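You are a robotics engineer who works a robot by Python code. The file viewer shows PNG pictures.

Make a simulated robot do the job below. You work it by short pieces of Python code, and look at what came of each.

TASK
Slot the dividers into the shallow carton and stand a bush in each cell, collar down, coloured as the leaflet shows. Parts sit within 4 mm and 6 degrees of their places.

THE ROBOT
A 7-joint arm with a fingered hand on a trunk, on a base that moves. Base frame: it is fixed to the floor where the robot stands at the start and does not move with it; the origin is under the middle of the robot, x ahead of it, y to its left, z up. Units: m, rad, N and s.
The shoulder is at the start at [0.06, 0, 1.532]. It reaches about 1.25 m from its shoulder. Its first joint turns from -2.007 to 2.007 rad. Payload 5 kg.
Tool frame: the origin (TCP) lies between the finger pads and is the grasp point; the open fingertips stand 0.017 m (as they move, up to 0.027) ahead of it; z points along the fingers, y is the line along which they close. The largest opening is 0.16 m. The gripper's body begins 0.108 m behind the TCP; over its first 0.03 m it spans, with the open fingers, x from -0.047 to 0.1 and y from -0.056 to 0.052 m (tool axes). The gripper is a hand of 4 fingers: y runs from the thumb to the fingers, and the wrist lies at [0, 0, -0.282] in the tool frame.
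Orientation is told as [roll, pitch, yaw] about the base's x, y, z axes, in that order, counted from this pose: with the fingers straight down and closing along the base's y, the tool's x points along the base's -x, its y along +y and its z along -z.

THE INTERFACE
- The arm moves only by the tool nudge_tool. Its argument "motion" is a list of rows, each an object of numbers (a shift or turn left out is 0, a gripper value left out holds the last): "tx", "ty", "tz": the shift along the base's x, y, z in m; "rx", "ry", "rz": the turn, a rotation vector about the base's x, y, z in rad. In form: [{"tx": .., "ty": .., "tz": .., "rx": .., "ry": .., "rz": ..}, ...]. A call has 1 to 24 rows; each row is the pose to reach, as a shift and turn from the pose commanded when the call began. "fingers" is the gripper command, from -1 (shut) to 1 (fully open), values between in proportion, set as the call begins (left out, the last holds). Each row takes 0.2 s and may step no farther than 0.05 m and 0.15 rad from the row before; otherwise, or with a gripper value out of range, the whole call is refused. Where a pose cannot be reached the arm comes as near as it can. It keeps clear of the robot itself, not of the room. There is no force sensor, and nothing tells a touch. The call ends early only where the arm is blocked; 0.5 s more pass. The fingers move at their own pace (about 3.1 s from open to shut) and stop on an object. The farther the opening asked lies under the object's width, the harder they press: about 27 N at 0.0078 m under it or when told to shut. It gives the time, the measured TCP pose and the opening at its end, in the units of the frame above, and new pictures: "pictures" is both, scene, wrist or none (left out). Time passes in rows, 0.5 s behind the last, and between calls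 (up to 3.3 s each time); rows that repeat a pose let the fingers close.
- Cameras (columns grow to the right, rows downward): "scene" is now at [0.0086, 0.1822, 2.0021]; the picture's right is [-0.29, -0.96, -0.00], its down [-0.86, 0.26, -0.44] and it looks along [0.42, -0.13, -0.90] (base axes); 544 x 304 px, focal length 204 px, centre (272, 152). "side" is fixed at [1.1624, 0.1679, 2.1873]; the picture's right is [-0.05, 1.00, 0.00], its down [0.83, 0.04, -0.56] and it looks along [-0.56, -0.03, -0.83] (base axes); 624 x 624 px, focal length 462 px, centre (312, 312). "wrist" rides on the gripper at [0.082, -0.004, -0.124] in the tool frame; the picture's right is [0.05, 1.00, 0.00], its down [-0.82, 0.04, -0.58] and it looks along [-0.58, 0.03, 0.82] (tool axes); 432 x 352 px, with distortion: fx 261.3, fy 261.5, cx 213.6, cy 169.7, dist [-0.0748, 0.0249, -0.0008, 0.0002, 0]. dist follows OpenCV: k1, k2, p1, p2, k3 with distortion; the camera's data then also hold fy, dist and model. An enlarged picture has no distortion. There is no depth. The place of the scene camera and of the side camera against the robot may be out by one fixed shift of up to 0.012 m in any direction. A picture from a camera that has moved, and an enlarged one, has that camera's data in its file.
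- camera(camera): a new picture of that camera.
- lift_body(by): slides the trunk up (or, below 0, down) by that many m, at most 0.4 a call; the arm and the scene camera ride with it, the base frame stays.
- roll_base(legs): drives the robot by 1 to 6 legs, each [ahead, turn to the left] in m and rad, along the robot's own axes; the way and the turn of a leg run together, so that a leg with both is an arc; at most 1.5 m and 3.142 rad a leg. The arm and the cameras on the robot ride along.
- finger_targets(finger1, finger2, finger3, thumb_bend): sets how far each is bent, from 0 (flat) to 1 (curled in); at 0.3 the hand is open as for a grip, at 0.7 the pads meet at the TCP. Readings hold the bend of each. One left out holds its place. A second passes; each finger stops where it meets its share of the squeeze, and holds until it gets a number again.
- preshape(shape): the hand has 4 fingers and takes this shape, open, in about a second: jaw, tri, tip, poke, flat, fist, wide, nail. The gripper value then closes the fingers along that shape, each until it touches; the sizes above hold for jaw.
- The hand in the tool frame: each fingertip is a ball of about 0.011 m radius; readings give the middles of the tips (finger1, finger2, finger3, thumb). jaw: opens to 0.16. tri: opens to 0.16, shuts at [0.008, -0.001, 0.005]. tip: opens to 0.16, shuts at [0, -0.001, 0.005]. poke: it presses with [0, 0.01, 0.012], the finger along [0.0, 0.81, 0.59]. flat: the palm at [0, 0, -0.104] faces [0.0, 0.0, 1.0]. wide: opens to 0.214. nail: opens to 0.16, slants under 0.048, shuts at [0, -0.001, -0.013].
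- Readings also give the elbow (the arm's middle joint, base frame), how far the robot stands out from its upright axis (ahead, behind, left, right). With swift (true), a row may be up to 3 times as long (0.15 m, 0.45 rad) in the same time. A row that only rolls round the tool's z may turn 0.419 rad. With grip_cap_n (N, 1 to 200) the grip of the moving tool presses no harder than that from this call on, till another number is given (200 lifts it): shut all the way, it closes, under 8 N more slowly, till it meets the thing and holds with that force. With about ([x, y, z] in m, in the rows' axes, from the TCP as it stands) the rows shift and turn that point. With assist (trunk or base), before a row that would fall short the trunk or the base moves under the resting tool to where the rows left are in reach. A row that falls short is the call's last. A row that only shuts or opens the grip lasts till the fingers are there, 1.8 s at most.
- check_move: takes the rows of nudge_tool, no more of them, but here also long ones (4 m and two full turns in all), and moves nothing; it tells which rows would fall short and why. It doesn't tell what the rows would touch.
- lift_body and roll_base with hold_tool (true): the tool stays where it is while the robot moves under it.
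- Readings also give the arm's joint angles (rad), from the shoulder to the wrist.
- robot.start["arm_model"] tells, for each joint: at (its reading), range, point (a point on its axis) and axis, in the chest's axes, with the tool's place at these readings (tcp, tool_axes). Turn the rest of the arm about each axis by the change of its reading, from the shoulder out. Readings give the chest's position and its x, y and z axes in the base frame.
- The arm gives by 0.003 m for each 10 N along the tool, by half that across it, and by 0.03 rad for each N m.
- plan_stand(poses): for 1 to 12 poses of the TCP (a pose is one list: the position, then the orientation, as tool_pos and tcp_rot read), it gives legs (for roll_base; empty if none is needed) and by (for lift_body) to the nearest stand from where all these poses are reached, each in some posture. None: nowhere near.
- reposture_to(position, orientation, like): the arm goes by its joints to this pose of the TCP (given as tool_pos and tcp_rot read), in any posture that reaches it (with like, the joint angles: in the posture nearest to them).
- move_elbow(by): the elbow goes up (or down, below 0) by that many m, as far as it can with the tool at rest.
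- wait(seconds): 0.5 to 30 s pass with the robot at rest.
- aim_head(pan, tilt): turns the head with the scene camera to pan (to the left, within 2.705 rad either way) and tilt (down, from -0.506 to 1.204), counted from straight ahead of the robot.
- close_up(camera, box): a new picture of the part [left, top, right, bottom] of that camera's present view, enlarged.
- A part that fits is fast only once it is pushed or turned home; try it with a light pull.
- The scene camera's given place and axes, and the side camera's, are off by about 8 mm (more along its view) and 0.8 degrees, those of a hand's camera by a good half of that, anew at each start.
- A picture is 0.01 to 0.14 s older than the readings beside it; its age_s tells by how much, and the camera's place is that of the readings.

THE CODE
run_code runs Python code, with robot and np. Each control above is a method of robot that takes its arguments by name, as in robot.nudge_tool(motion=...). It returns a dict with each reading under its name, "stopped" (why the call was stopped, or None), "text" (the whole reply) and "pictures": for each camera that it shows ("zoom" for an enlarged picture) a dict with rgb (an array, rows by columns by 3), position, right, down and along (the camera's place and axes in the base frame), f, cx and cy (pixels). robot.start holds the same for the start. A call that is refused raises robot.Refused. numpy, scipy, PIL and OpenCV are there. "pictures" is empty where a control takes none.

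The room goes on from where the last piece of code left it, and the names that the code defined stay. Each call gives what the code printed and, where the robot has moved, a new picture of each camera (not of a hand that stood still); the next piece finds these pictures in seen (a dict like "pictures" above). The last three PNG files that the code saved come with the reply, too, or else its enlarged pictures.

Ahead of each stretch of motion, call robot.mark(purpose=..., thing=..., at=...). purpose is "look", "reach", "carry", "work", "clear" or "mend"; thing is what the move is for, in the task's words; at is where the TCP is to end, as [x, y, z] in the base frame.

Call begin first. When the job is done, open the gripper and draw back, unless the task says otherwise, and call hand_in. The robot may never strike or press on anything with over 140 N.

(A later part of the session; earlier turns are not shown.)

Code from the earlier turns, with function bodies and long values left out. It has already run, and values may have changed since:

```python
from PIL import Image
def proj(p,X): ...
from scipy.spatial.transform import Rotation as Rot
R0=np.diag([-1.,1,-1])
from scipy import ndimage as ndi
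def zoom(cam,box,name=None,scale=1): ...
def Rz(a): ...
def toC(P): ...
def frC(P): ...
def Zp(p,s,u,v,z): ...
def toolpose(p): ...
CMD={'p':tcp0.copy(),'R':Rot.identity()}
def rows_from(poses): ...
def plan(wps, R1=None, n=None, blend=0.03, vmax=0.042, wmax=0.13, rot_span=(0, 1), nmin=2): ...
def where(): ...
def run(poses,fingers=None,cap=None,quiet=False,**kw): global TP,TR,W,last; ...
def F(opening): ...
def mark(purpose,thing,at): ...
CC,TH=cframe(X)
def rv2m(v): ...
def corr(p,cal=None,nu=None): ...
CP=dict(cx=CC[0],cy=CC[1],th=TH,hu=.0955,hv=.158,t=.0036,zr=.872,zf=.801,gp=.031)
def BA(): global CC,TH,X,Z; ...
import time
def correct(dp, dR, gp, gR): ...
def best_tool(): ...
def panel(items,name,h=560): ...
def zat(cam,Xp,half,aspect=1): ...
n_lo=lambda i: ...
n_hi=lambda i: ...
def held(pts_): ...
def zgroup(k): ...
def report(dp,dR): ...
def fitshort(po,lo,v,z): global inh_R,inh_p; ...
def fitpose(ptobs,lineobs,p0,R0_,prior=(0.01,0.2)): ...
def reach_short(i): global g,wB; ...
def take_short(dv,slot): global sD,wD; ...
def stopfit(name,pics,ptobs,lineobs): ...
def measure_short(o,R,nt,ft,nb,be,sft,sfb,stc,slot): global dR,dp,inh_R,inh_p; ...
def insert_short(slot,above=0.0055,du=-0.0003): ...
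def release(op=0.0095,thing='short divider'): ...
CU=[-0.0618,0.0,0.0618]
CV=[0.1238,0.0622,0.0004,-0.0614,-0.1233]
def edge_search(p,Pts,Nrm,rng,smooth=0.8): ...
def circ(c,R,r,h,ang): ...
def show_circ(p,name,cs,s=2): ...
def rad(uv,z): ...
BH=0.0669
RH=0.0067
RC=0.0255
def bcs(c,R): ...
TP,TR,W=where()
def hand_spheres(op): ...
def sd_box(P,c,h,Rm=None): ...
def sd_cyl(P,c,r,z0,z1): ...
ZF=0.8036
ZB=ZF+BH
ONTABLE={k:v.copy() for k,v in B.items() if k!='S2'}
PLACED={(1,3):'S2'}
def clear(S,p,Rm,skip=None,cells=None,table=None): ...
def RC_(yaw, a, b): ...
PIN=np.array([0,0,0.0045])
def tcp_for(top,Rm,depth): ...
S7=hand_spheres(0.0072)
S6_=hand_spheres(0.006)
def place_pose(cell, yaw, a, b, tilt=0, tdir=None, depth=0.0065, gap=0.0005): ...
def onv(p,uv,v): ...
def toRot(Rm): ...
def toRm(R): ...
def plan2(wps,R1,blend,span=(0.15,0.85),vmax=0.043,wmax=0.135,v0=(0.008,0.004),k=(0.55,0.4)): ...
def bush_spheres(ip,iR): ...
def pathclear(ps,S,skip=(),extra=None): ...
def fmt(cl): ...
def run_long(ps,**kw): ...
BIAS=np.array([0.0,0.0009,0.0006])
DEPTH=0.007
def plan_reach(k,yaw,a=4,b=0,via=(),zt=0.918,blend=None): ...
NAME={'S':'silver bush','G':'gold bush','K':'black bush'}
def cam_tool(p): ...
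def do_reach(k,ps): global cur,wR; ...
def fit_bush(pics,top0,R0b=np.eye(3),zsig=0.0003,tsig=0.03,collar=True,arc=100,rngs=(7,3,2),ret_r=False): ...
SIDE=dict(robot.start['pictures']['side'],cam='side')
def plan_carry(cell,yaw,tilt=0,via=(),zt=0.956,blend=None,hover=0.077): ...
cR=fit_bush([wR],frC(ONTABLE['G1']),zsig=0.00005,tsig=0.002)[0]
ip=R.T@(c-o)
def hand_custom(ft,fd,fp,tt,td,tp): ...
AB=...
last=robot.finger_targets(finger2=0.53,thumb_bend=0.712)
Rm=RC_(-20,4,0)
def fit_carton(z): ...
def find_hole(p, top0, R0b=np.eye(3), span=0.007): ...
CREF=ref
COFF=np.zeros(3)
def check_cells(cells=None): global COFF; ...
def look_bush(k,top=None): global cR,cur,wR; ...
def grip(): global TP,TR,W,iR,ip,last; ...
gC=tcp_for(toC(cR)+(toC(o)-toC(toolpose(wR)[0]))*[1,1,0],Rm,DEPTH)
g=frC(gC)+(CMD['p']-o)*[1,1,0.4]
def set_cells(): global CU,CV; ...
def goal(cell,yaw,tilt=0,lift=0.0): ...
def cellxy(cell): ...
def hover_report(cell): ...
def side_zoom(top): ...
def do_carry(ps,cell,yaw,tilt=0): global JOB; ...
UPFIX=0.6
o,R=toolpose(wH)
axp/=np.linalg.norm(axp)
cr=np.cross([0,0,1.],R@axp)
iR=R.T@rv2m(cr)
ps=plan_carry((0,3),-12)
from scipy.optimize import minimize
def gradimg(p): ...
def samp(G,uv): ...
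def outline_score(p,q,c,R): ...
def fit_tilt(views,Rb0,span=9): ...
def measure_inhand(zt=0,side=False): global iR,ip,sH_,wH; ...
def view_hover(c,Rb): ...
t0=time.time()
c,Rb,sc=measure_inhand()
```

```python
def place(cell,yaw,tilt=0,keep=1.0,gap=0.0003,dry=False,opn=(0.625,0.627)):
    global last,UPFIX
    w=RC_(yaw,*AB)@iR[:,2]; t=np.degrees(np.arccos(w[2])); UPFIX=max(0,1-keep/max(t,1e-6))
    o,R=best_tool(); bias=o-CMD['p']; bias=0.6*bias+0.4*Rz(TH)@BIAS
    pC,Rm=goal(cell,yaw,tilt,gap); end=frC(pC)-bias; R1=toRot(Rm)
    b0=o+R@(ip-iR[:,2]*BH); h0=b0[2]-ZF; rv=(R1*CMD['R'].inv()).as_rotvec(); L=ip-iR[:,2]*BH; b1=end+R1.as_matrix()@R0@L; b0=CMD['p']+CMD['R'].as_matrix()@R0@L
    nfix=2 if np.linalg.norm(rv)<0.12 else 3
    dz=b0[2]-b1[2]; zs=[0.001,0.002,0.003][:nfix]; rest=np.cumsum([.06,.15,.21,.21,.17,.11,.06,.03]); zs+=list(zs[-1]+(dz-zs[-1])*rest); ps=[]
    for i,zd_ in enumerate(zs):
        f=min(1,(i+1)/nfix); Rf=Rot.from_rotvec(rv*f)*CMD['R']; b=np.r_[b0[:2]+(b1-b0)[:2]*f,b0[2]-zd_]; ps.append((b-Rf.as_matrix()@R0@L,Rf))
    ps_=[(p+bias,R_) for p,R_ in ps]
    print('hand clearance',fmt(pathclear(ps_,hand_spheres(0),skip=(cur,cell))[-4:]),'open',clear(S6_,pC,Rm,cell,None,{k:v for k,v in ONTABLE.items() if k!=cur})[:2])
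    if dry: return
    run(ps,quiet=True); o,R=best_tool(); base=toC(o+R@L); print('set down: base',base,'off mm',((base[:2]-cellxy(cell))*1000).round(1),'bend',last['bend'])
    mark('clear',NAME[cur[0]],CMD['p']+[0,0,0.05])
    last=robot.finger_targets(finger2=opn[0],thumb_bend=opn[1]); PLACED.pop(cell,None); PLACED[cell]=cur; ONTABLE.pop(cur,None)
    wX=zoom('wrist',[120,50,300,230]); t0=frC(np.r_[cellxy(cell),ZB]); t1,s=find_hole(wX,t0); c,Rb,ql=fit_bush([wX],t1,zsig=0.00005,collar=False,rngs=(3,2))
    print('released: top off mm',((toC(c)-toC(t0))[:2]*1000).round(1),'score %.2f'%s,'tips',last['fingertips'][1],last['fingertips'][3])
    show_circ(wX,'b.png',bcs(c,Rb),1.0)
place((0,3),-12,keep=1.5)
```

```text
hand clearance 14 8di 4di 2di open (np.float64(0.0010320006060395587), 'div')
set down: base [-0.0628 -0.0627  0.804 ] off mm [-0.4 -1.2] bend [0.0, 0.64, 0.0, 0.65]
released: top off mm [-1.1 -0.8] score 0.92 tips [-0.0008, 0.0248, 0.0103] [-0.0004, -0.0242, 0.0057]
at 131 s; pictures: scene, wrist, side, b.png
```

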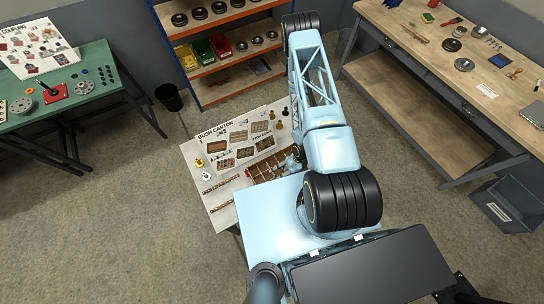

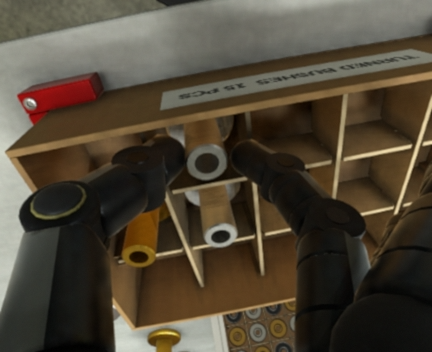

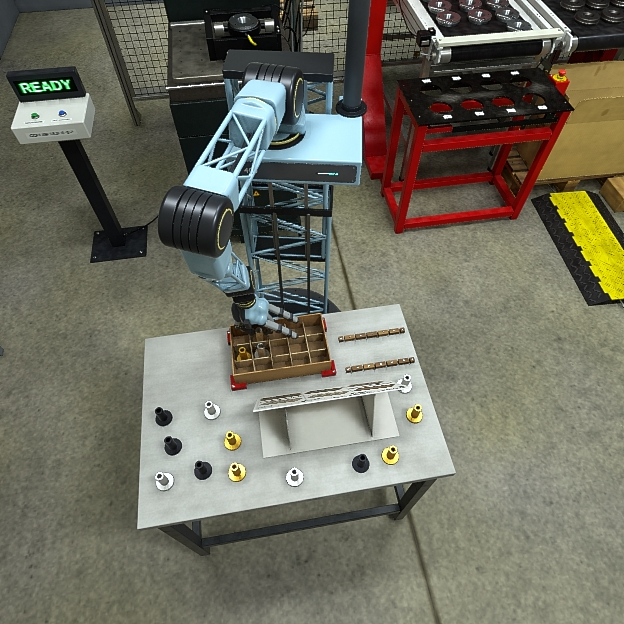

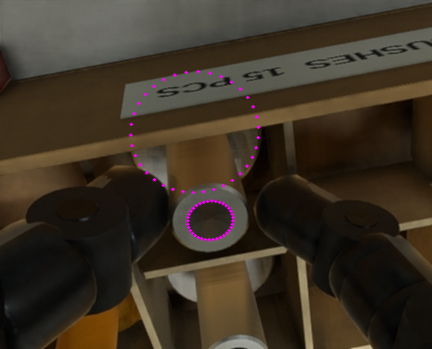

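```python
AB=(7,0); DEPTH=0.0062
def plan_reach(k,yaw,via=(),zt=0.918,blend=None,top=None,skip=None):
    Rm=RC_(yaw,*AB); gC=tcp_for(ONTABLE[k] if top is None else top,Rm,DEPTH); g=frC(gC-BIAS)
    wps=[np.r_[CMD['p'][:2],zt]]+[frC(v) for v in via]+[np.r_[g[:2],zt+0.008],g]
    blend=blend or [(0.022,0.03)]+[(0.08,0.08)]*len(via)+[(0.04,0.022)]
    ps=plan2(wps,toRot(Rm),blend,span=(0.035,0.04),v0=(0.009,0.004)); cl=pathclear(ps,S7,skip=(k,list(PLACED)[-1],skip))
    print(len(ps),'rows; clearance mm:',fmt(cl))
    txt=robot.check_move(motion=rows_from(ps[1::2][:23]+[ps[-1]]))['text'].split('\n')[0]; print(txt)
    assert txt.startswith('every') and min(c[0] for c in cl[1:])>0.002
    return ps
topG=np.r_[cellxy((1,4))+[0.0047,0.0011],ZB]
ps=plan_reach('G1',-80,top=topG,skip=(1,4))
mark('mend','gold bush',ps[-1][0]); run_long(ps,fingers=F(0.031),quiet=True); print(last['fingertips'])
pin=look_bush('G1',topG); show_circ(wR,'a.png',bcs(cR,np.eye(3)),1.0);
```

```text
15 rows; clearance mm: 6di 14 22 31 36 37 38 39 37 32 23 14 11wa 6di 1di
every row is in reach
Traceback (most recent call last):
  File "code79", line 12, in <module>
    ps=plan_reach('G1',-80,top=topG,skip=(1,4))
  File "code79", line 9, in plan_reach
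    assert txt.startswith('every') and min(c[0] for c in cl[1:])>0.002
           ^^^^^^^^^^^^^^^^^^^^^^^^^^^^^^^^^^^^^^^^^^^^^^^^^^^^^^^^^^^
AssertionError
at 131 s; pictures: scene, wrist, side
```

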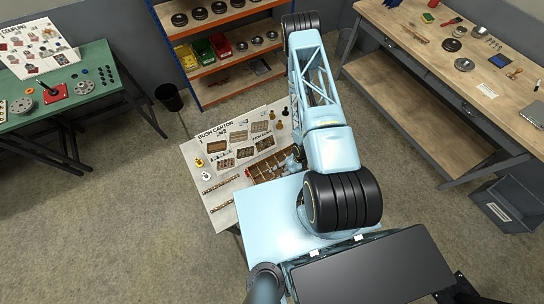

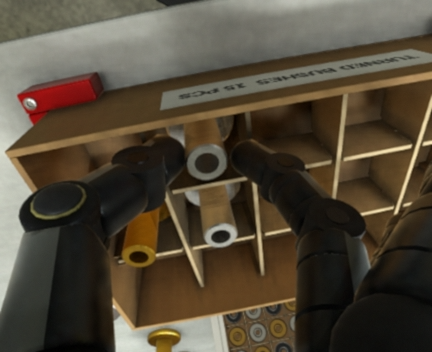

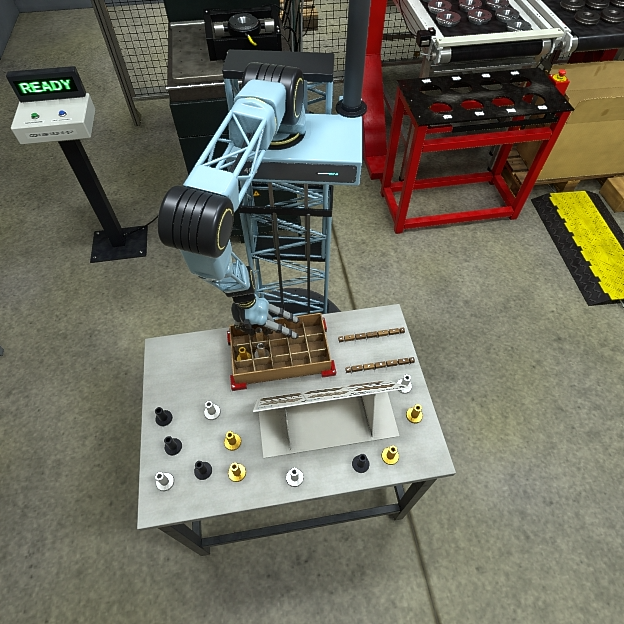

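```python
DEPTH=0.005
ps=plan_reach('G1',-80,top=topG,skip=(1,4))
mark('mend','gold bush',ps[-1][0]); run_long(ps,fingers=F(0.031),quiet=True); print(last['fingertips'])
pin=look_bush('G1',topG); show_circ(wR,'a.png',bcs(cR,np.eye(3)),1.0);
```

```text
15 rows; clearance mm: 6di 14 22 30 36 37 38 39 37 33 23 15 12wa 7di 2di
every row is in reach
[[0.0308, 0.1239, -0.0145], [-0.0004, 0.0259, 0.0061], [-0.0297, 0.1246, -0.0153], [0.0001, -0.0294, 0.0043]]
tool [ 0.0022 -0.1235  0.8701] cmd [ 0.0034 -0.1237  0.8694] bush [ 0.0034 -0.1245  0.8705] was [ 0.0039 -0.1227  0.8705] score 1.06 fit 0.33 pinch offset (tool) [-0.0005  0.0003  0.0011]
at 134 s; pictures: scene, wrist, side, a.png
```

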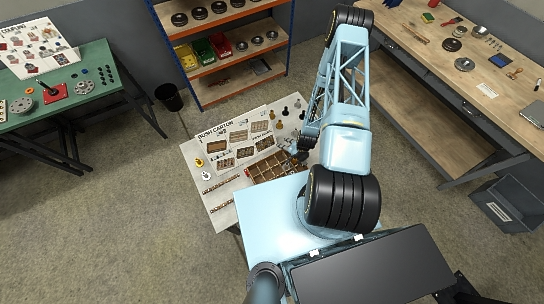

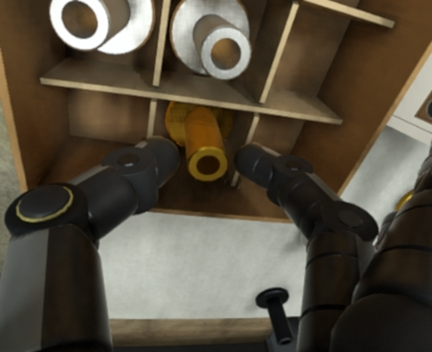

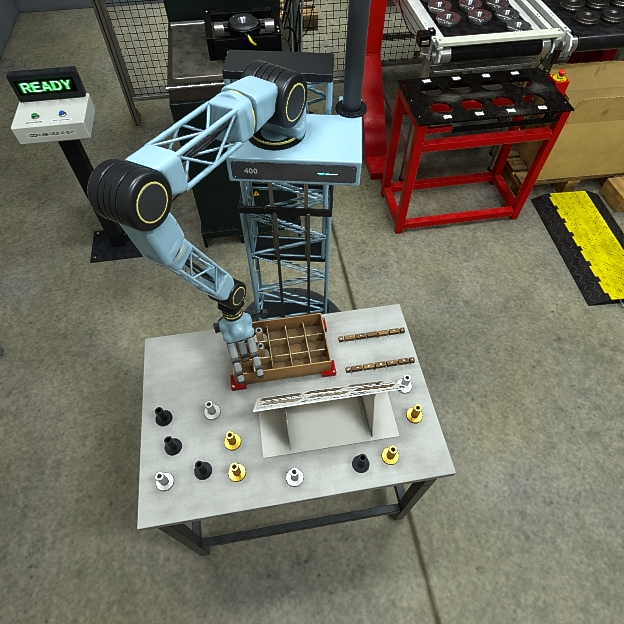

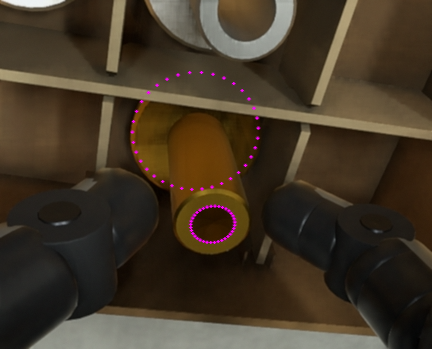

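```python
def grip():
    global last,ip,iR,TP,TR,W
    o,R=toolpose(wR); ip=R.T@(cR-o); iR=R.T
    last=robot.finger_targets(finger1=0.0,finger2=0.70,finger3=0.0,thumb_bend=0.655); TP,TR,W=where()
    tp_=last['fingertips']; gap=tp_[1][1]-tp_[3][1]; c,Rb,ql=measure_inhand(0)
    print('grip: tips',tp_[1],tp_[3],'bend',last['bend'],'in hand',ip,'tilt deg',np.degrees(Rz(TH).T@Rb[:,2])[:2].round(1),'score',round(ql,2))
    assert 0.036<gap<0.046 and abs(tp_[1][1]+tp_[3][1])<0.012
    return c,Rb
run(plan([CMD['p']+[0,0,-0.0015]],n=1),quiet=True); pin=look_bush('G1',topG)
c,Rb=grip()
run(plan([CMD['p']+Rz(TH)@[-0.001,0,0.003],CMD['p']+Rz(TH)@[-0.0038,0,0.003]],n=3,blend=0.001),quiet=True)
c,Rb,sc=measure_inhand(); base=hover_report((1,4)); view_hover(c,Rb)
```

```text
tool [ 0.0026 -0.1233  0.868 ] cmd [ 0.0034 -0.1237  0.8679] bush [ 0.0031 -0.124   0.8705] was [ 0.0039 -0.1227  0.8705] score 1.06 fit 0.20 pinch offset (tool) [ 0.0005  0.0003 -0.0019]
grip: tips [0.0001, 0.0191, 0.0081] [-0.0001, -0.0228, 0.0045] bend [0.0, 0.65, 0.0, 0.65] in hand [ 0.0011  0.     -0.0023] tilt deg [0.  2.5] score 0.44
in hand [ 0.0014  0.0005 -0.0023] base [-0.0016 -0.1323  0.8068] off mm [-0.8 -8.5] tilt [0.4 7.8] bend [0.0, 0.65, 0.0, 0.65] q [0.469, 1.374, 0.098, 2.178, 0.016, -0.487, -0.866]
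at 137 s; pictures: scene, wrist, side, a.png
```

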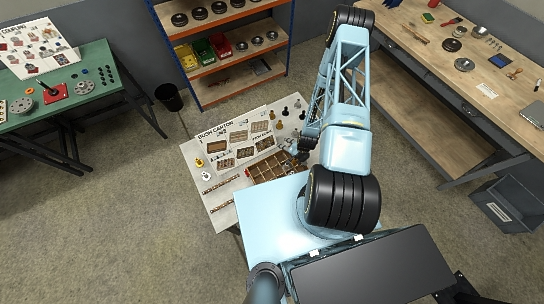

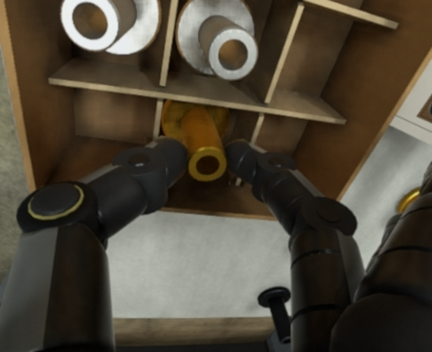

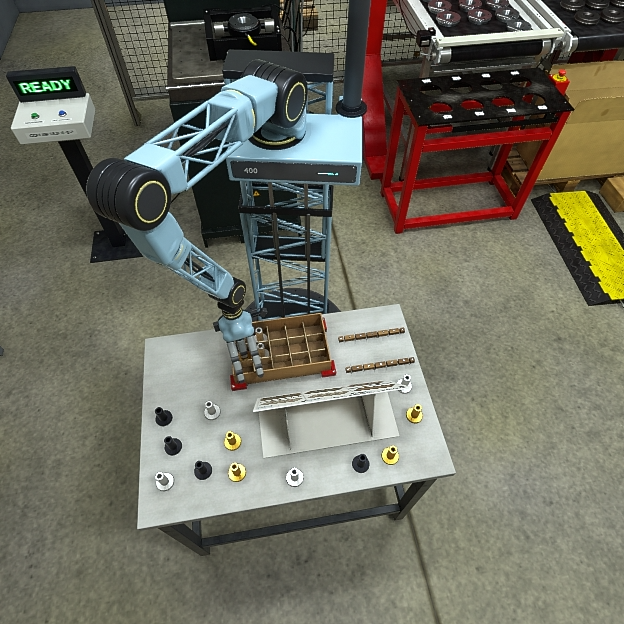

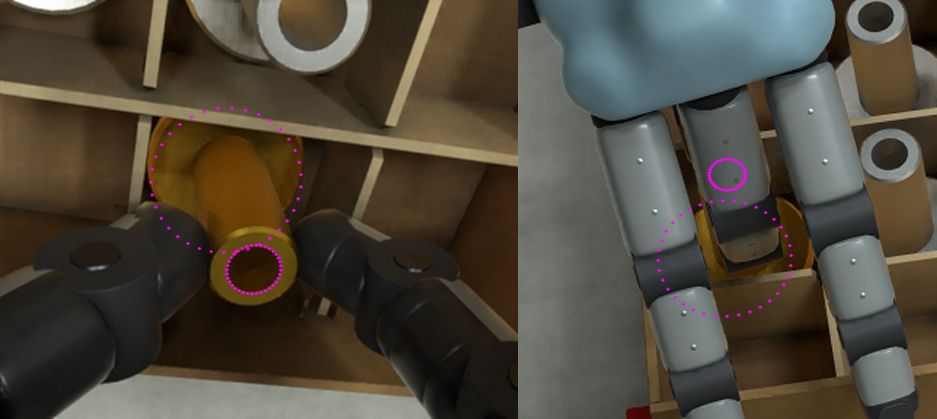

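```python
def let_go(cell,opn=(0.625,0.622)):
    global last
    mark('clear',NAME[cur[0]],CMD['p']+[0,0,0.05])
    last=robot.finger_targets(finger2=opn[0],thumb_bend=opn[1]); PLACED.pop(cell,None); PLACED[cell]=cur; ONTABLE.pop(cur,None)
    wX=zoom('wrist',[120,50,300,230]); t0=frC(np.r_[cellxy(cell),ZB]); t1,s=find_hole(wX,t0); c,Rb,ql=fit_bush([wX],t1,zsig=0.00005,collar=False,rngs=(3,2))
    off=((toC(c)-toC(t0))[:2]*1000).round(1); print('released: top off mm',off,'score %.2f'%s,'tips',last['fingertips'][1],last['fingertips'][3])
    return off,wX,c
run(plan([CMD['p']+Rz(TH)@[0.0003,0,-0.003]],n=2),quiet=True)
off,wX,c=let_go((1,4))
assert np.linalg.norm(off)<3
AB=(5,0); DEPTH=0.006
def reach(k,yaw,**kw):
    ps=plan_reach(k,yaw,**kw); mark('reach',NAME[k[0]],ps[-1][0])
    if len(ps)<=24: run(ps,fingers=F(0.031),quiet=True)
    else: h_=len(ps)//2; run(ps[:h_],fingers=F(0.031),quiet=True); run(ps[h_:],quiet=True)
    pin=look_bush(k); print(last['fingertips'][1],last['fingertips'][3],'q',last['joint angles'])
    z,cs=check_cells(); a=show_circ(wR,None,bcs(cR,np.eye(3)),1.2); b=show_circ(z,None,cs,a.shape[0]/624); Image.fromarray(np.hstack([a,b[:a.shape[0]]])).save('a.png')
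    return pin
pin=reach('K1',0)
```

```text
released: top off mm [-0.2  0.9] score 1.10 tips [-0.0007, 0.0223, 0.0088] [0.0003, -0.0257, 0.005]
18 rows; clearance mm: 6di 13 16 25 32 42 57 64 60 61 67 77 73 55 42 34 29 25
every row is in reach
tool [ 0.1698 -0.3899  0.8636] cmd [ 0.1698 -0.3902  0.8631] bush [ 0.1708 -0.389   0.8652] was [ 0.1698 -0.3889  0.8652] score 0.88 fit 0.49 pinch offset (tool) [-0.0006  0.0008  0.0001]
[-0.0001, 0.0258, 0.006] [-0.0004, -0.028, 0.0038] q [0.801, 1.473, 0.384, 1.382, -0.768, 0.492, -1.822]
carton moved mm,mm,deg [-0.31 -0.56 -0.27]
cell offsets mm (u,v): {(1, 3): ([-1.0, -0.6], 0.0), (0, 3): ([-0.7, 0.1], 0.1), (1, 4): ([0.3, 1.1], 0.1)}
at 143 s; pictures: scene, wrist, side, a.png
```

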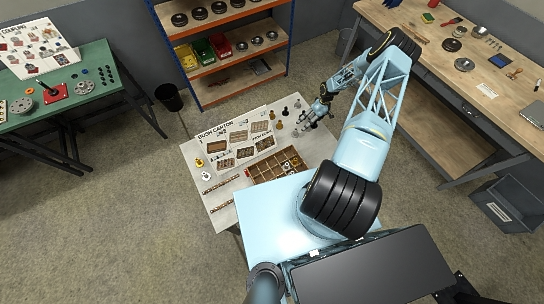

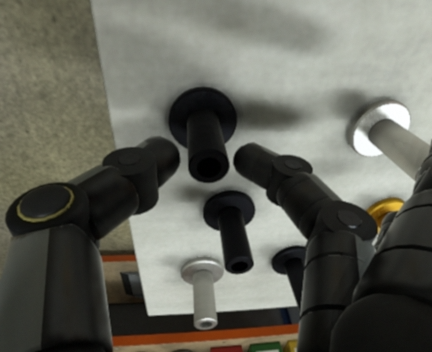

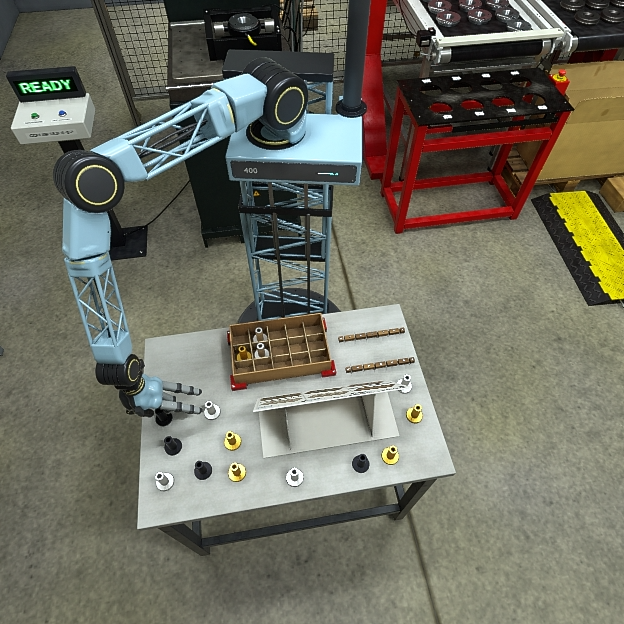

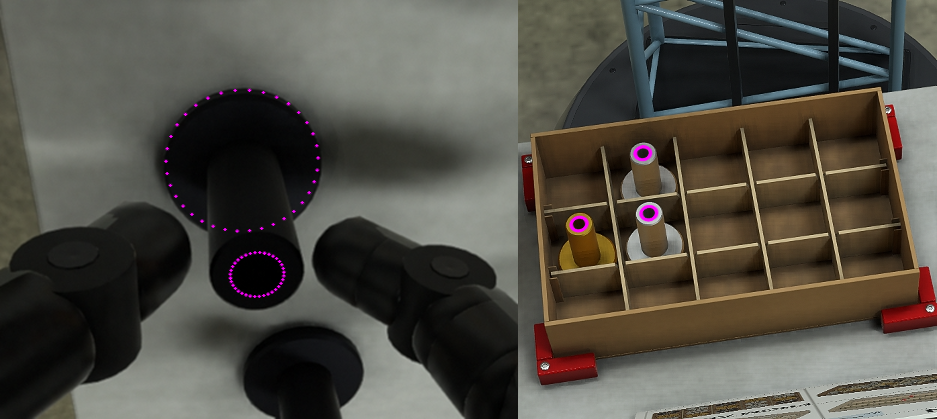

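```python
def hand_fm(of,ot):
    S=hand_spheres(0).copy(); S[:72,1]+=of; S[72:144,1]-=ot+0.001
    w=np.clip((S[:72,2]+.018)/.024,0,1); S[:72,2]+=0.0022*w; w=np.clip((S[72:144,2]+.0195)/.0225,0,1); S[72:144,2]+=0.0017*w
    return S
SG=hand_fm(0,0); SO=hand_fm(0.0045,0.003)
def tiltm(cell,tilt):
    if not np.any(tilt): return np.eye(3)
    mag,dphi=tilt; a=np.arctan2(-np.sign(CV[cell[1]]),-np.sign(CU[cell[0]]) if cell[0]!=1 else 0)+np.radians(dphi)
    return rv2m(np.cross([0,0,1],[np.cos(a),np.sin(a),0])*np.radians(mag))
def goal(cell,yaw,tilt=0,lift=0.0):
    ax=iR[:,2]; Rn=RC_(yaw,*AB); w=Rn@ax; cr=np.cross(w,[0,0,1.]); Rm=tiltm(cell,tilt)@rv2m(cr*UPFIX)@Rn
    axw=Rm@ax; base=np.r_[cellxy(cell),ZF+RC*np.hypot(*axw[:2])+lift]
    return base+axw*BH-Rm@ip,Rm
def expect_swing(deg=8):
    global iR
    ax=iR[:,2].copy(); t=np.array([0.0 if AB[1]==0 else np.sin(np.radians(-AB[1])),np.sin(np.radians(deg)),0]); t[0]=(RC_(0,*AB).T@[0,0,1])[0]; t[2]=-np.sqrt(1-t[0]**2-t[1]**2)
    iR=Rot.align_vectors([t],[ax])[0].as_matrix()@iR
def best_corner(cell,y0,mags=(8,9,10)):
    global UPFIX
    UPFIX=1.0; tab={k:v for k,v in ONTABLE.items() if k!=cur}; out=[]
    for m in mags:
        out.append(max(((clear(SO,*goal(cell,y0+dy,(m,dp_),0.0003),cell,None,tab)[:2],y0+dy,(m,dp_)) for dy in range(-14,15,2) for dp_ in(-15,0,15)),key=lambda t:t[0][0]))
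    for o_ in out: print(o_)
    return out
c,Rb=grip(); expect_swing()
opts=best_corner((0,4),49,(8,10,12))
```

```text
grip: tips [-0.0002, 0.0189, 0.0101] [0.0002, -0.0228, 0.0055] bend [0.0, 0.65, 0.0, 0.66] in hand [ 0.0002 -0.0001 -0.0014] tilt deg [-1.1  0.1] score 0.81
((np.float64(0.0017999057323257947), 'wall'), 47, (8, 15))
((np.float64(0.0036020639301922383), 'wall'), 43, (10, 15))
((np.float64(0.005205792249754697), 'wall'), 41, (12, 15))
at 144 s; pictures: scene, wrist, side, 328_zoom.png
```

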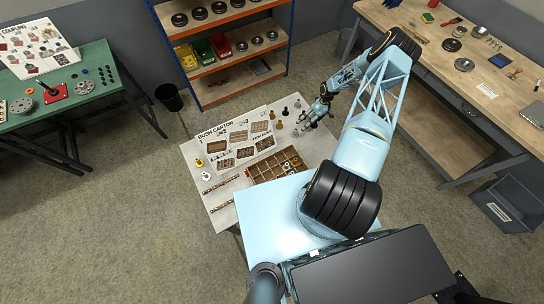

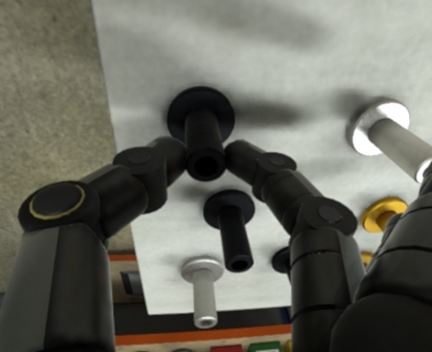

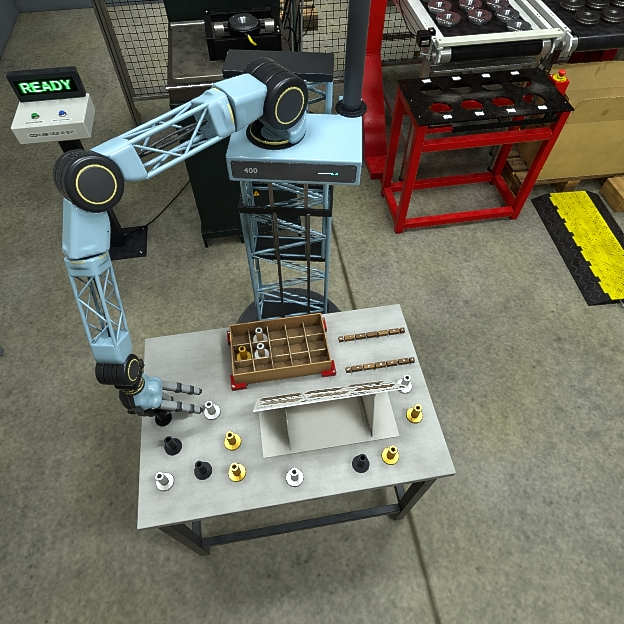

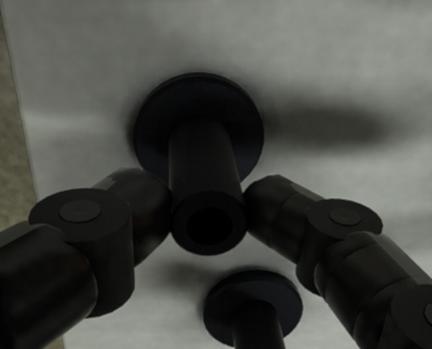

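```python
def do_carry(ps,cell,yaw,tilt=0):
    global JOB
    JOB=(cell,yaw,tilt); mark('carry',NAME[cur[0]],frC(goal(cell,yaw,tilt)[0])); run_long(ps,quiet=True)
    c,Rb,sc=measure_inhand(0); print('score %.2f'%sc); hover_report(cell); view_hover(c,Rb); return sc
UPFIX=1.0
J=((0,4),46,(10,8))
ps=plan_carry(*J); sc=do_carry(ps,*J)
```

```text
15 rows; clearance mm: 3ta 16 38 68 84 75 73 80 49 22 16 17 19 17 12wa
every row is in reach
score 0.95
in hand [ 0.0011  0.0015 -0.0014] base [-0.0608 -0.1202  0.8844] off mm [1.8 3.4] tilt [3.8 5. ] bend [0.0, 0.64, 0.0, 0.66] q [-0.12, 1.253, -0.316, 2.265, -0.934, -0.265, -1.698]
at 148 s; pictures: scene, wrist, side, a.png
```

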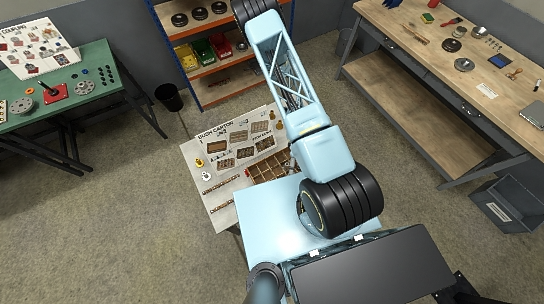

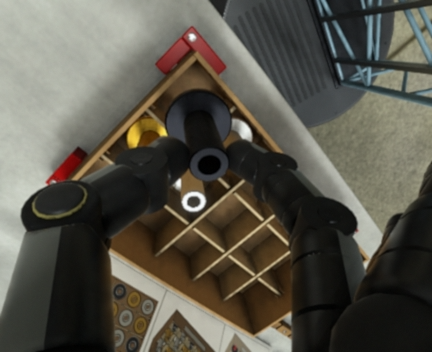

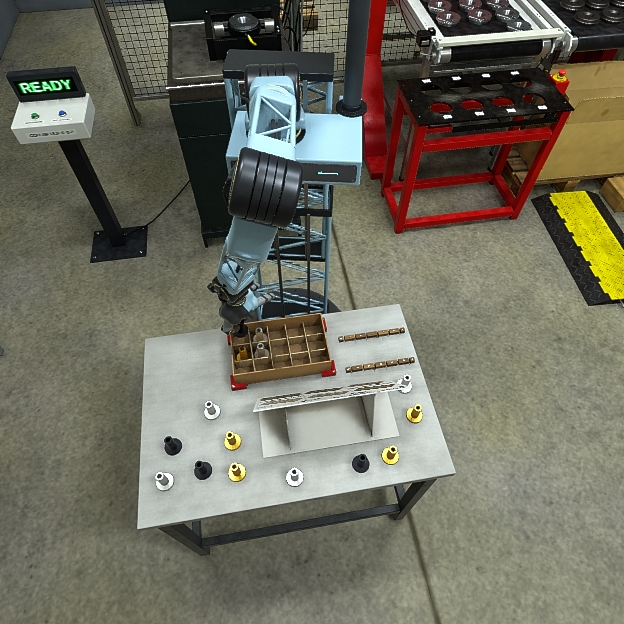

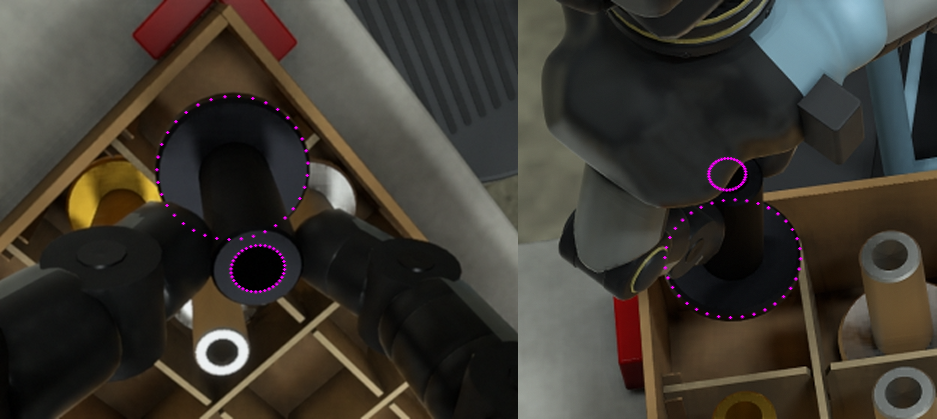

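```python
last=robot.wait(seconds=0.5); TP,TR,W=where()
c,Rb,sc=measure_inhand(0); print(sc); hover_report((0,4));
```

```text
0.9489518534409933
in hand [ 0.0012  0.0015 -0.0013] base [-0.0603 -0.12    0.8847] off mm [2.4 3.6] tilt [3.4 4.6] bend [0.0, 0.64, 0.0, 0.66] q [-0.12, 1.253, -0.314, 2.265, -0.935, -0.265, -1.698]
at 149 s; pictures: scene, wrist, side, 338_zoom.png
```

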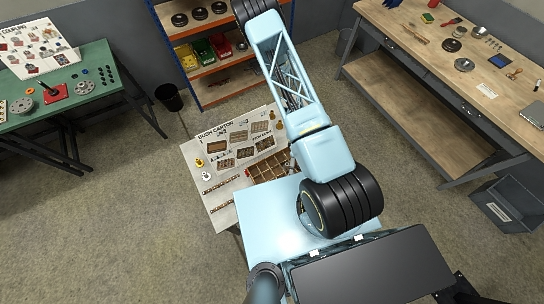

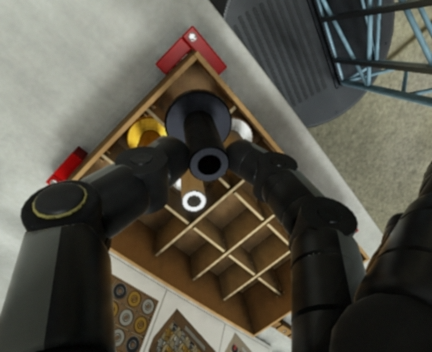

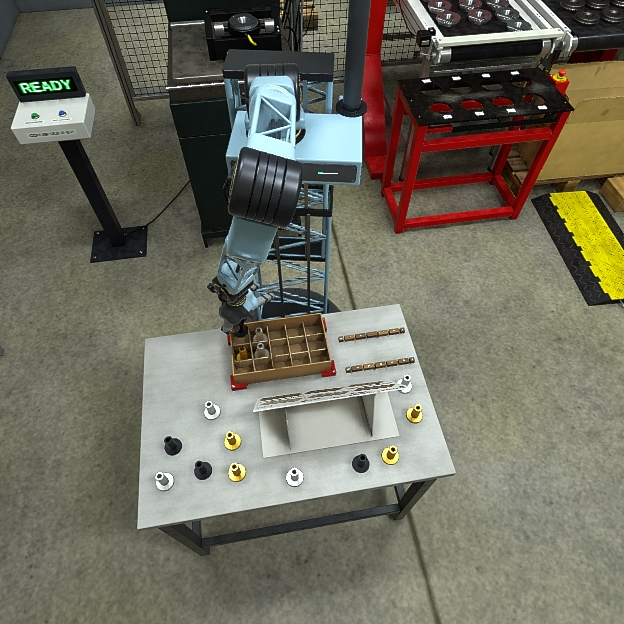

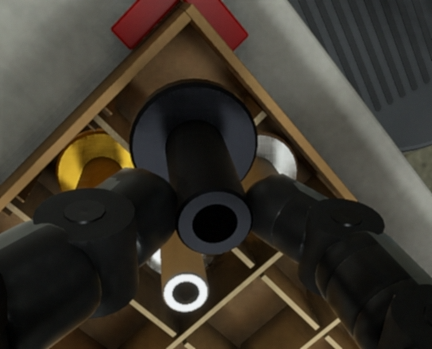

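```python
TAU=4.5
def align(a,b):
    cr=np.cross(a,b); n=np.linalg.norm(cr); return np.eye(3) if n<1e-9 else rv2m(cr/n*np.arctan2(n,a@b))
def place2(cell,tilt=0,keep=1.0,gap=-0.0003,dry=False,out=0.0):
    o,R=best_tool(); bias=0.6*(o-CMD['p'])+0.4*Rz(TH)@BIAS; Rm=toRm(CMD['R']); a=iR[:,2].copy(); Pn=ip-a*0.008; LL=BH-0.008
    Rerr=Rz(TH).T@R@Rm.T; a=Rm.T@(np.eye(3)*.5+Rerr*.5)@Rm@a; a/=np.linalg.norm(a)
    def creep(Rm,a,dt):
        w=Rm@a; y=Rm[:,1]; e=np.cross(y,[0,0,1.]); e/=np.linalg.norm(e); return Rm.T@rv2m(-y*np.arcsin(w@e)*dt/TAU)@w
    w0=Rm@a; b0=toC(CMD['p']+bias)+Rm@(Pn-a*LL)
    if np.any(tilt): w1=tiltm(cell,tilt)[:,2]; wmid=w0
    else: yh=Rm[:,1]*[1,1,0]; w1=np.array([0,0,1.])+yh*np.radians(np.clip(np.degrees(w0@yh),0,keep)); w1/=np.linalg.norm(w1); wmid=w1
    b1=np.r_[cellxy(cell)-out*w1[:2]/max(np.hypot(*w1[:2]),1e-6),ZF+RC*np.hypot(*w1[:2])+gap]
    fz=np.cumsum([.015,.025,.08,.17,.21,.2,.15,.09,.045,.015]); ft=[0,0,0,0,0,.25,.55,.85,1,1]; fx=[.55,1]+[1]*8
    a=creep(Rm,a,0.3); ps=[]; info=[]
    for z_,t_,x_ in zip(fz,ft,fx):
        a=creep(Rm,a,0.2); wd=(w0+(wmid-w0)*x_); wd=wd+(w1-wd)*t_; wd/=np.linalg.norm(wd); Rm=align(Rm@a,wd)@Rm
        b=np.r_[b0[:2]+(b1-b0)[:2]*x_,b0[2]+(b1[2]-b0[2])*z_]; pC=b-Rm@(Pn-a*LL); ps.append((frC(pC)-bias,toRot(Rm)))
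    tab={k:v for k,v in ONTABLE.items() if k!=cur}
    cl=pathclear([(p+bias,R_) for p,R_ in ps],SG,skip=(cur,cell)); co=clear(SO,pC,Rm,cell,None,tab)
    print('hand clearance',fmt(cl[-6:]),'open',co[:2],'hand lean deg',np.degrees(np.arccos(-Rm[2,2])).round(1))
    if dry: return
    assert min(c[0] for c in cl)>0.0005 and co[0]>-0.0005
    run(ps,quiet=True); o,R=best_tool(); base=toC(o+R@(Pn-a*LL)); print('set down: base z %.4f'%base[2],'off mm',((base[:2]-cellxy(cell))*1000).round(1),'bend',last['bend'])
    off,wX,c=let_go(cell); show_circ(wX,'b.png',bcs(c,np.eye(3)),1.0); return off
place2((0,4),(10,8),dry=True)
off=place2((0,4),(10,8),out=0.0005)
```

```text
hand clearance 20 9wa 8wa 7wa 4(1 4di open (np.float64(0.0029583150637253154), 'div') hand lean deg 18.6
hand clearance 19 9wa 7wa 6wa 5(1 4wa open (np.float64(0.002963504130267033), 'div') hand lean deg 18.6
set down: base z 0.8083 off mm [-1.  -1.1] bend [0.0, 0.64, 0.0, 0.66]
released: top off mm [-1.8 -3.3] score 0.12 tips [0.0005, 0.0261, 0.0066] [0.0001, -0.0273, 0.0046]
at 152 s; pictures: scene, wrist, side, b.png
```

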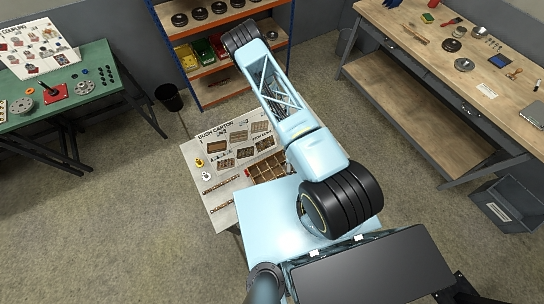

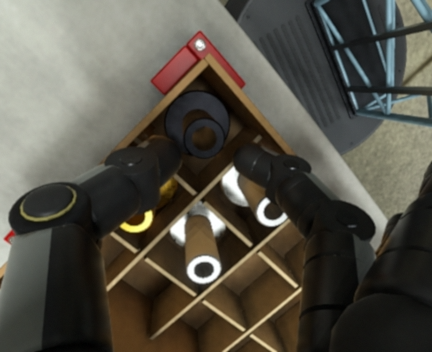

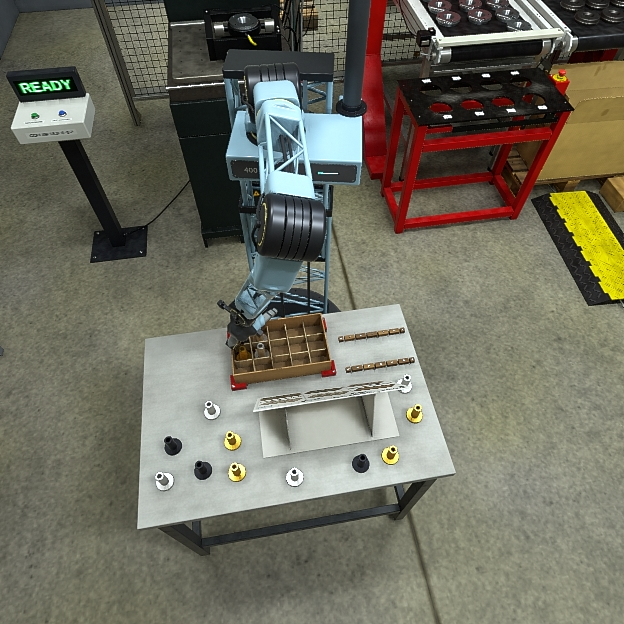

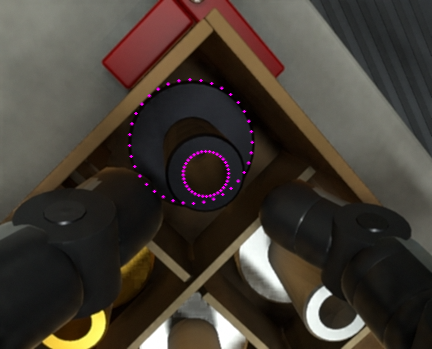

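```python
wY=zoom('wrist',[140,40,280,180],'a.png',2.2)
sY=zoom('side',[218,312,268,362],'b.png',1.0)
print(proj(corr(wY),[frC(np.r_[Rz(COFF[2]+CREF[2])[:2,:2]@[-CP['hu']+t,-CP['hv']+t]+COFF[:2]+CREF[:2],CP['zr']]) for t in(0,CP['t'])])*2.2)
```

```text
[[465.4777  81.5954]
 [464.0554 145.2713]]
at 152 s; pictures: a.png, b.png
```

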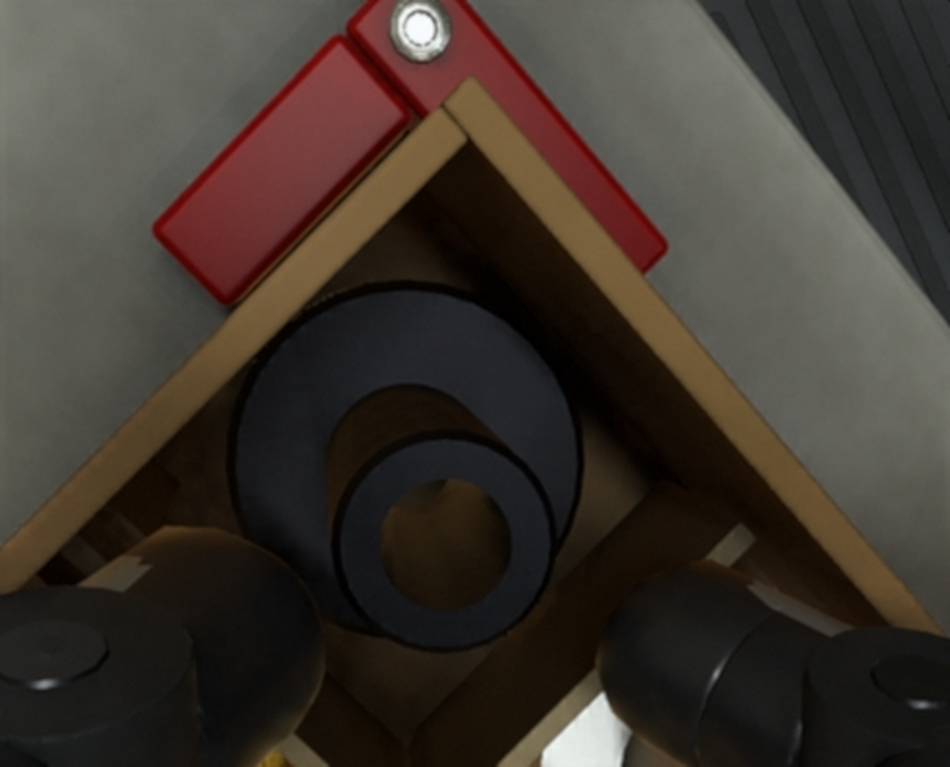

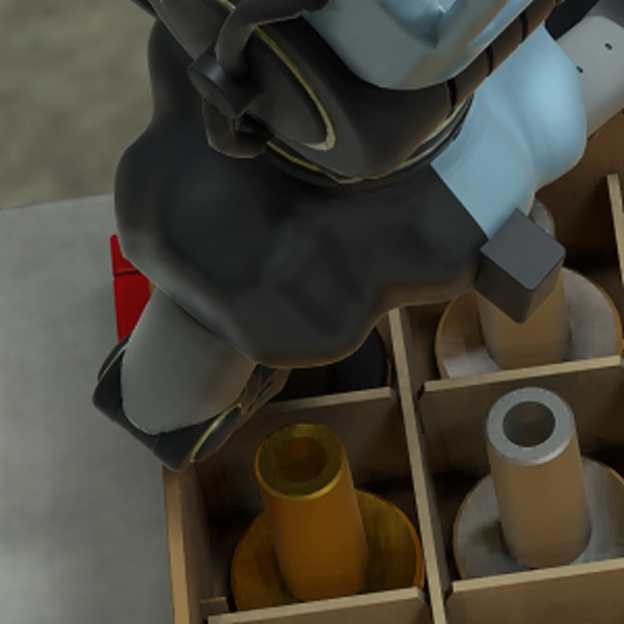

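```python
ci=Zp(wY,2.2,469,139,CP['zr']); bt=Zp(wY,2.2,446,544,ZB); bc=Zp(wY,2.2,405,458,ZF+0.003)
print(ci,bt,bc,'top from walls',bt[:2]-ci[:2],'collar',bc[:2]-ci[:2],'nominal',CP['hu']-CP['t']+CU[0],CP['hv']-CP['t']+CV[4])
```

```text
[-0.0927 -0.1539  0.8754] [-0.0646 -0.1272  0.8705] [-0.0646 -0.1274  0.8066] top from walls [0.0281 0.0268] collar [0.0281 0.0265] nominal 0.0295218110769151 0.030251311570046943
at 152 s; pictures: none, as the robot has not moved
```

```python
CU=[-0.0619,0.0,0.0619]; CV=[0.124,0.062,0.0,-0.062,-0.124]; CU0=list(CU); CV0=list(CV)
def find_hole(p,top0,R0b=np.eye(3),span=0.007):
    q=corr(p); g=np.log(p['rgb'].astype(float)+6); a=np.linspace(0,2*np.pi,24,endpoint=False); best=(-9,top0)
    for dx in np.arange(-span,span+1e-6,0.0007):
        for dy in np.arange(-span,span+1e-6,0.0007):
            c=top0+R0b@[dx,dy,0]; v=samp(g,proj(q,np.vstack([circ(c,R0b,RH-.0011,0,a),circ(c,R0b,RH+.0012,0,a)])))
            d=(v[24:]-v[:24])@[.25,.3,.45]; s=np.percentile(d,25)+0.3*np.median(d)
            if s>best[0]: best=(s,c)
    return best[1],best[0]
pin=reach('S3',-65)
```

```text
21 rows; clearance mm: 3wa 6wa 18 25 28 32 34 32 31 31 31 22 17 19 14 29 49 37 27 21 16
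every row is in reach
tool [ 0.1734 -0.2386  0.8646] cmd [ 0.1736 -0.2395  0.8631] bush [ 0.175  -0.2406  0.8652] was [ 0.1739 -0.2384  0.8652] score 0.41 fit 0.41 pinch offset (tool) [-0.0019 -0.0002  0.0007]
[0.0005, 0.0261, 0.0066] [0.0, -0.0282, 0.0038] q [0.422, 1.354, 0.087, 1.71, -0.197, 0.038, -0.867]
carton moved mm,mm,deg [-0.27 -0.49 -0.26]
cell offsets mm (u,v): {(1, 3): ([-1.0, -0.0], 0.1), (0, 3): ([-0.6, 0.7], 0.0), (1, 4): ([0.3, 1.8], 0.1), (0, 4): ([-0.7, -2.3], 0.1)}
at 157 s; pictures: scene, wrist, side, a.png
```

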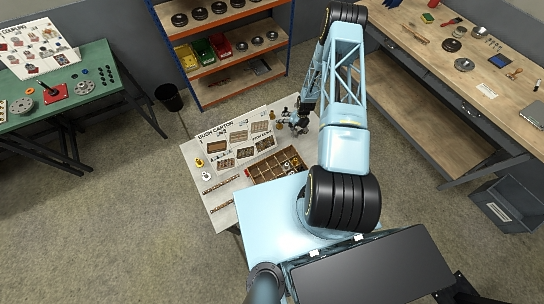

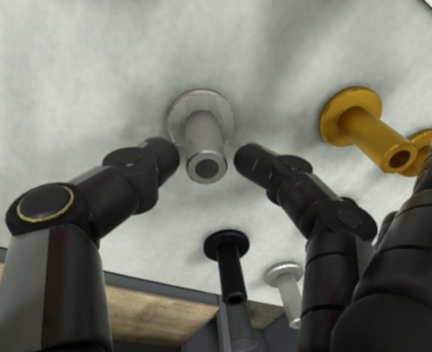

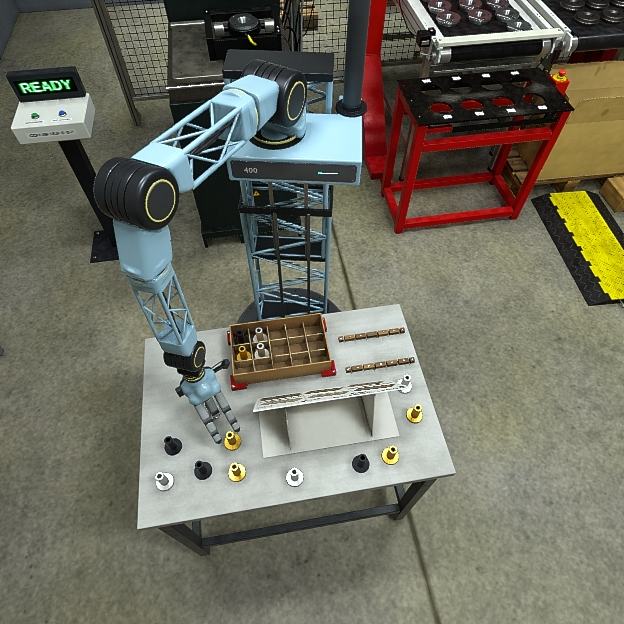

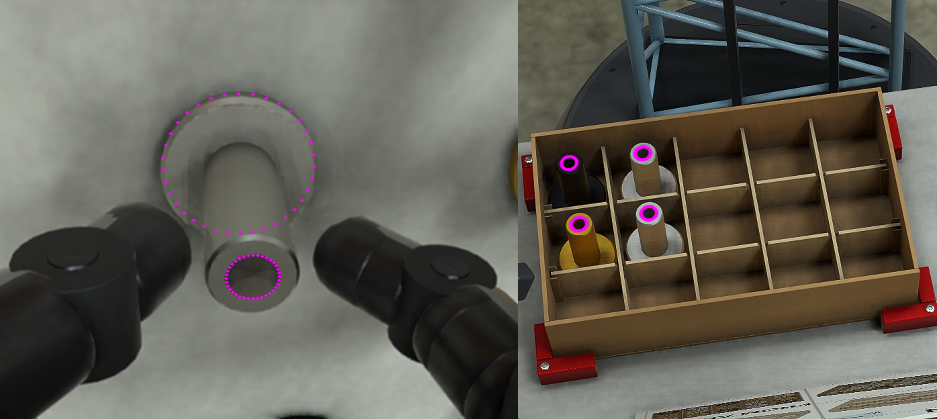

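```python
c,Rb=grip(); expect_swing()
opts=best_corner((2,4),-49,(10,))
UPFIX=1.0
J=((2,4),-47,(4,-5))
ps=plan_carry(*J); sc=do_carry(ps,*J)
place2((2,4),(10,-8),dry=True,out=-0.0015)
```

```text
grip: tips [-0.0001, 0.0192, 0.0099] [0.0, -0.0223, 0.0052] bend [0.0, 0.65, 0.0, 0.65] in hand [-0.0018 -0.0002 -0.0009] tilt deg [-0.3  0.9] score 0.7
((np.float64(0.0038933832343944694), 'wall'), -43, (10, -15))
11 rows; clearance mm: 2ta 14 34 47 17 20 16 16 16 13 8wa
every row is in reach
score 0.81
in hand [-0.0016  0.0011 -0.0009] base [ 0.0618 -0.1251  0.8824] off mm [ 0.7 -0.3] tilt [-1.8  3.8] bend [0.0, 0.64, 0.0, 0.65] q [0.304, 1.178, 0.019, 2.222, -0.251, -0.375, -1.038]
hand clearance 19 10wa 8wa 6(1 2(1 1(1 open (np.float64(0.00033280888022069795), (1, 4)) hand lean deg 14.9
at 161 s; pictures: scene, wrist, side, a.png
```

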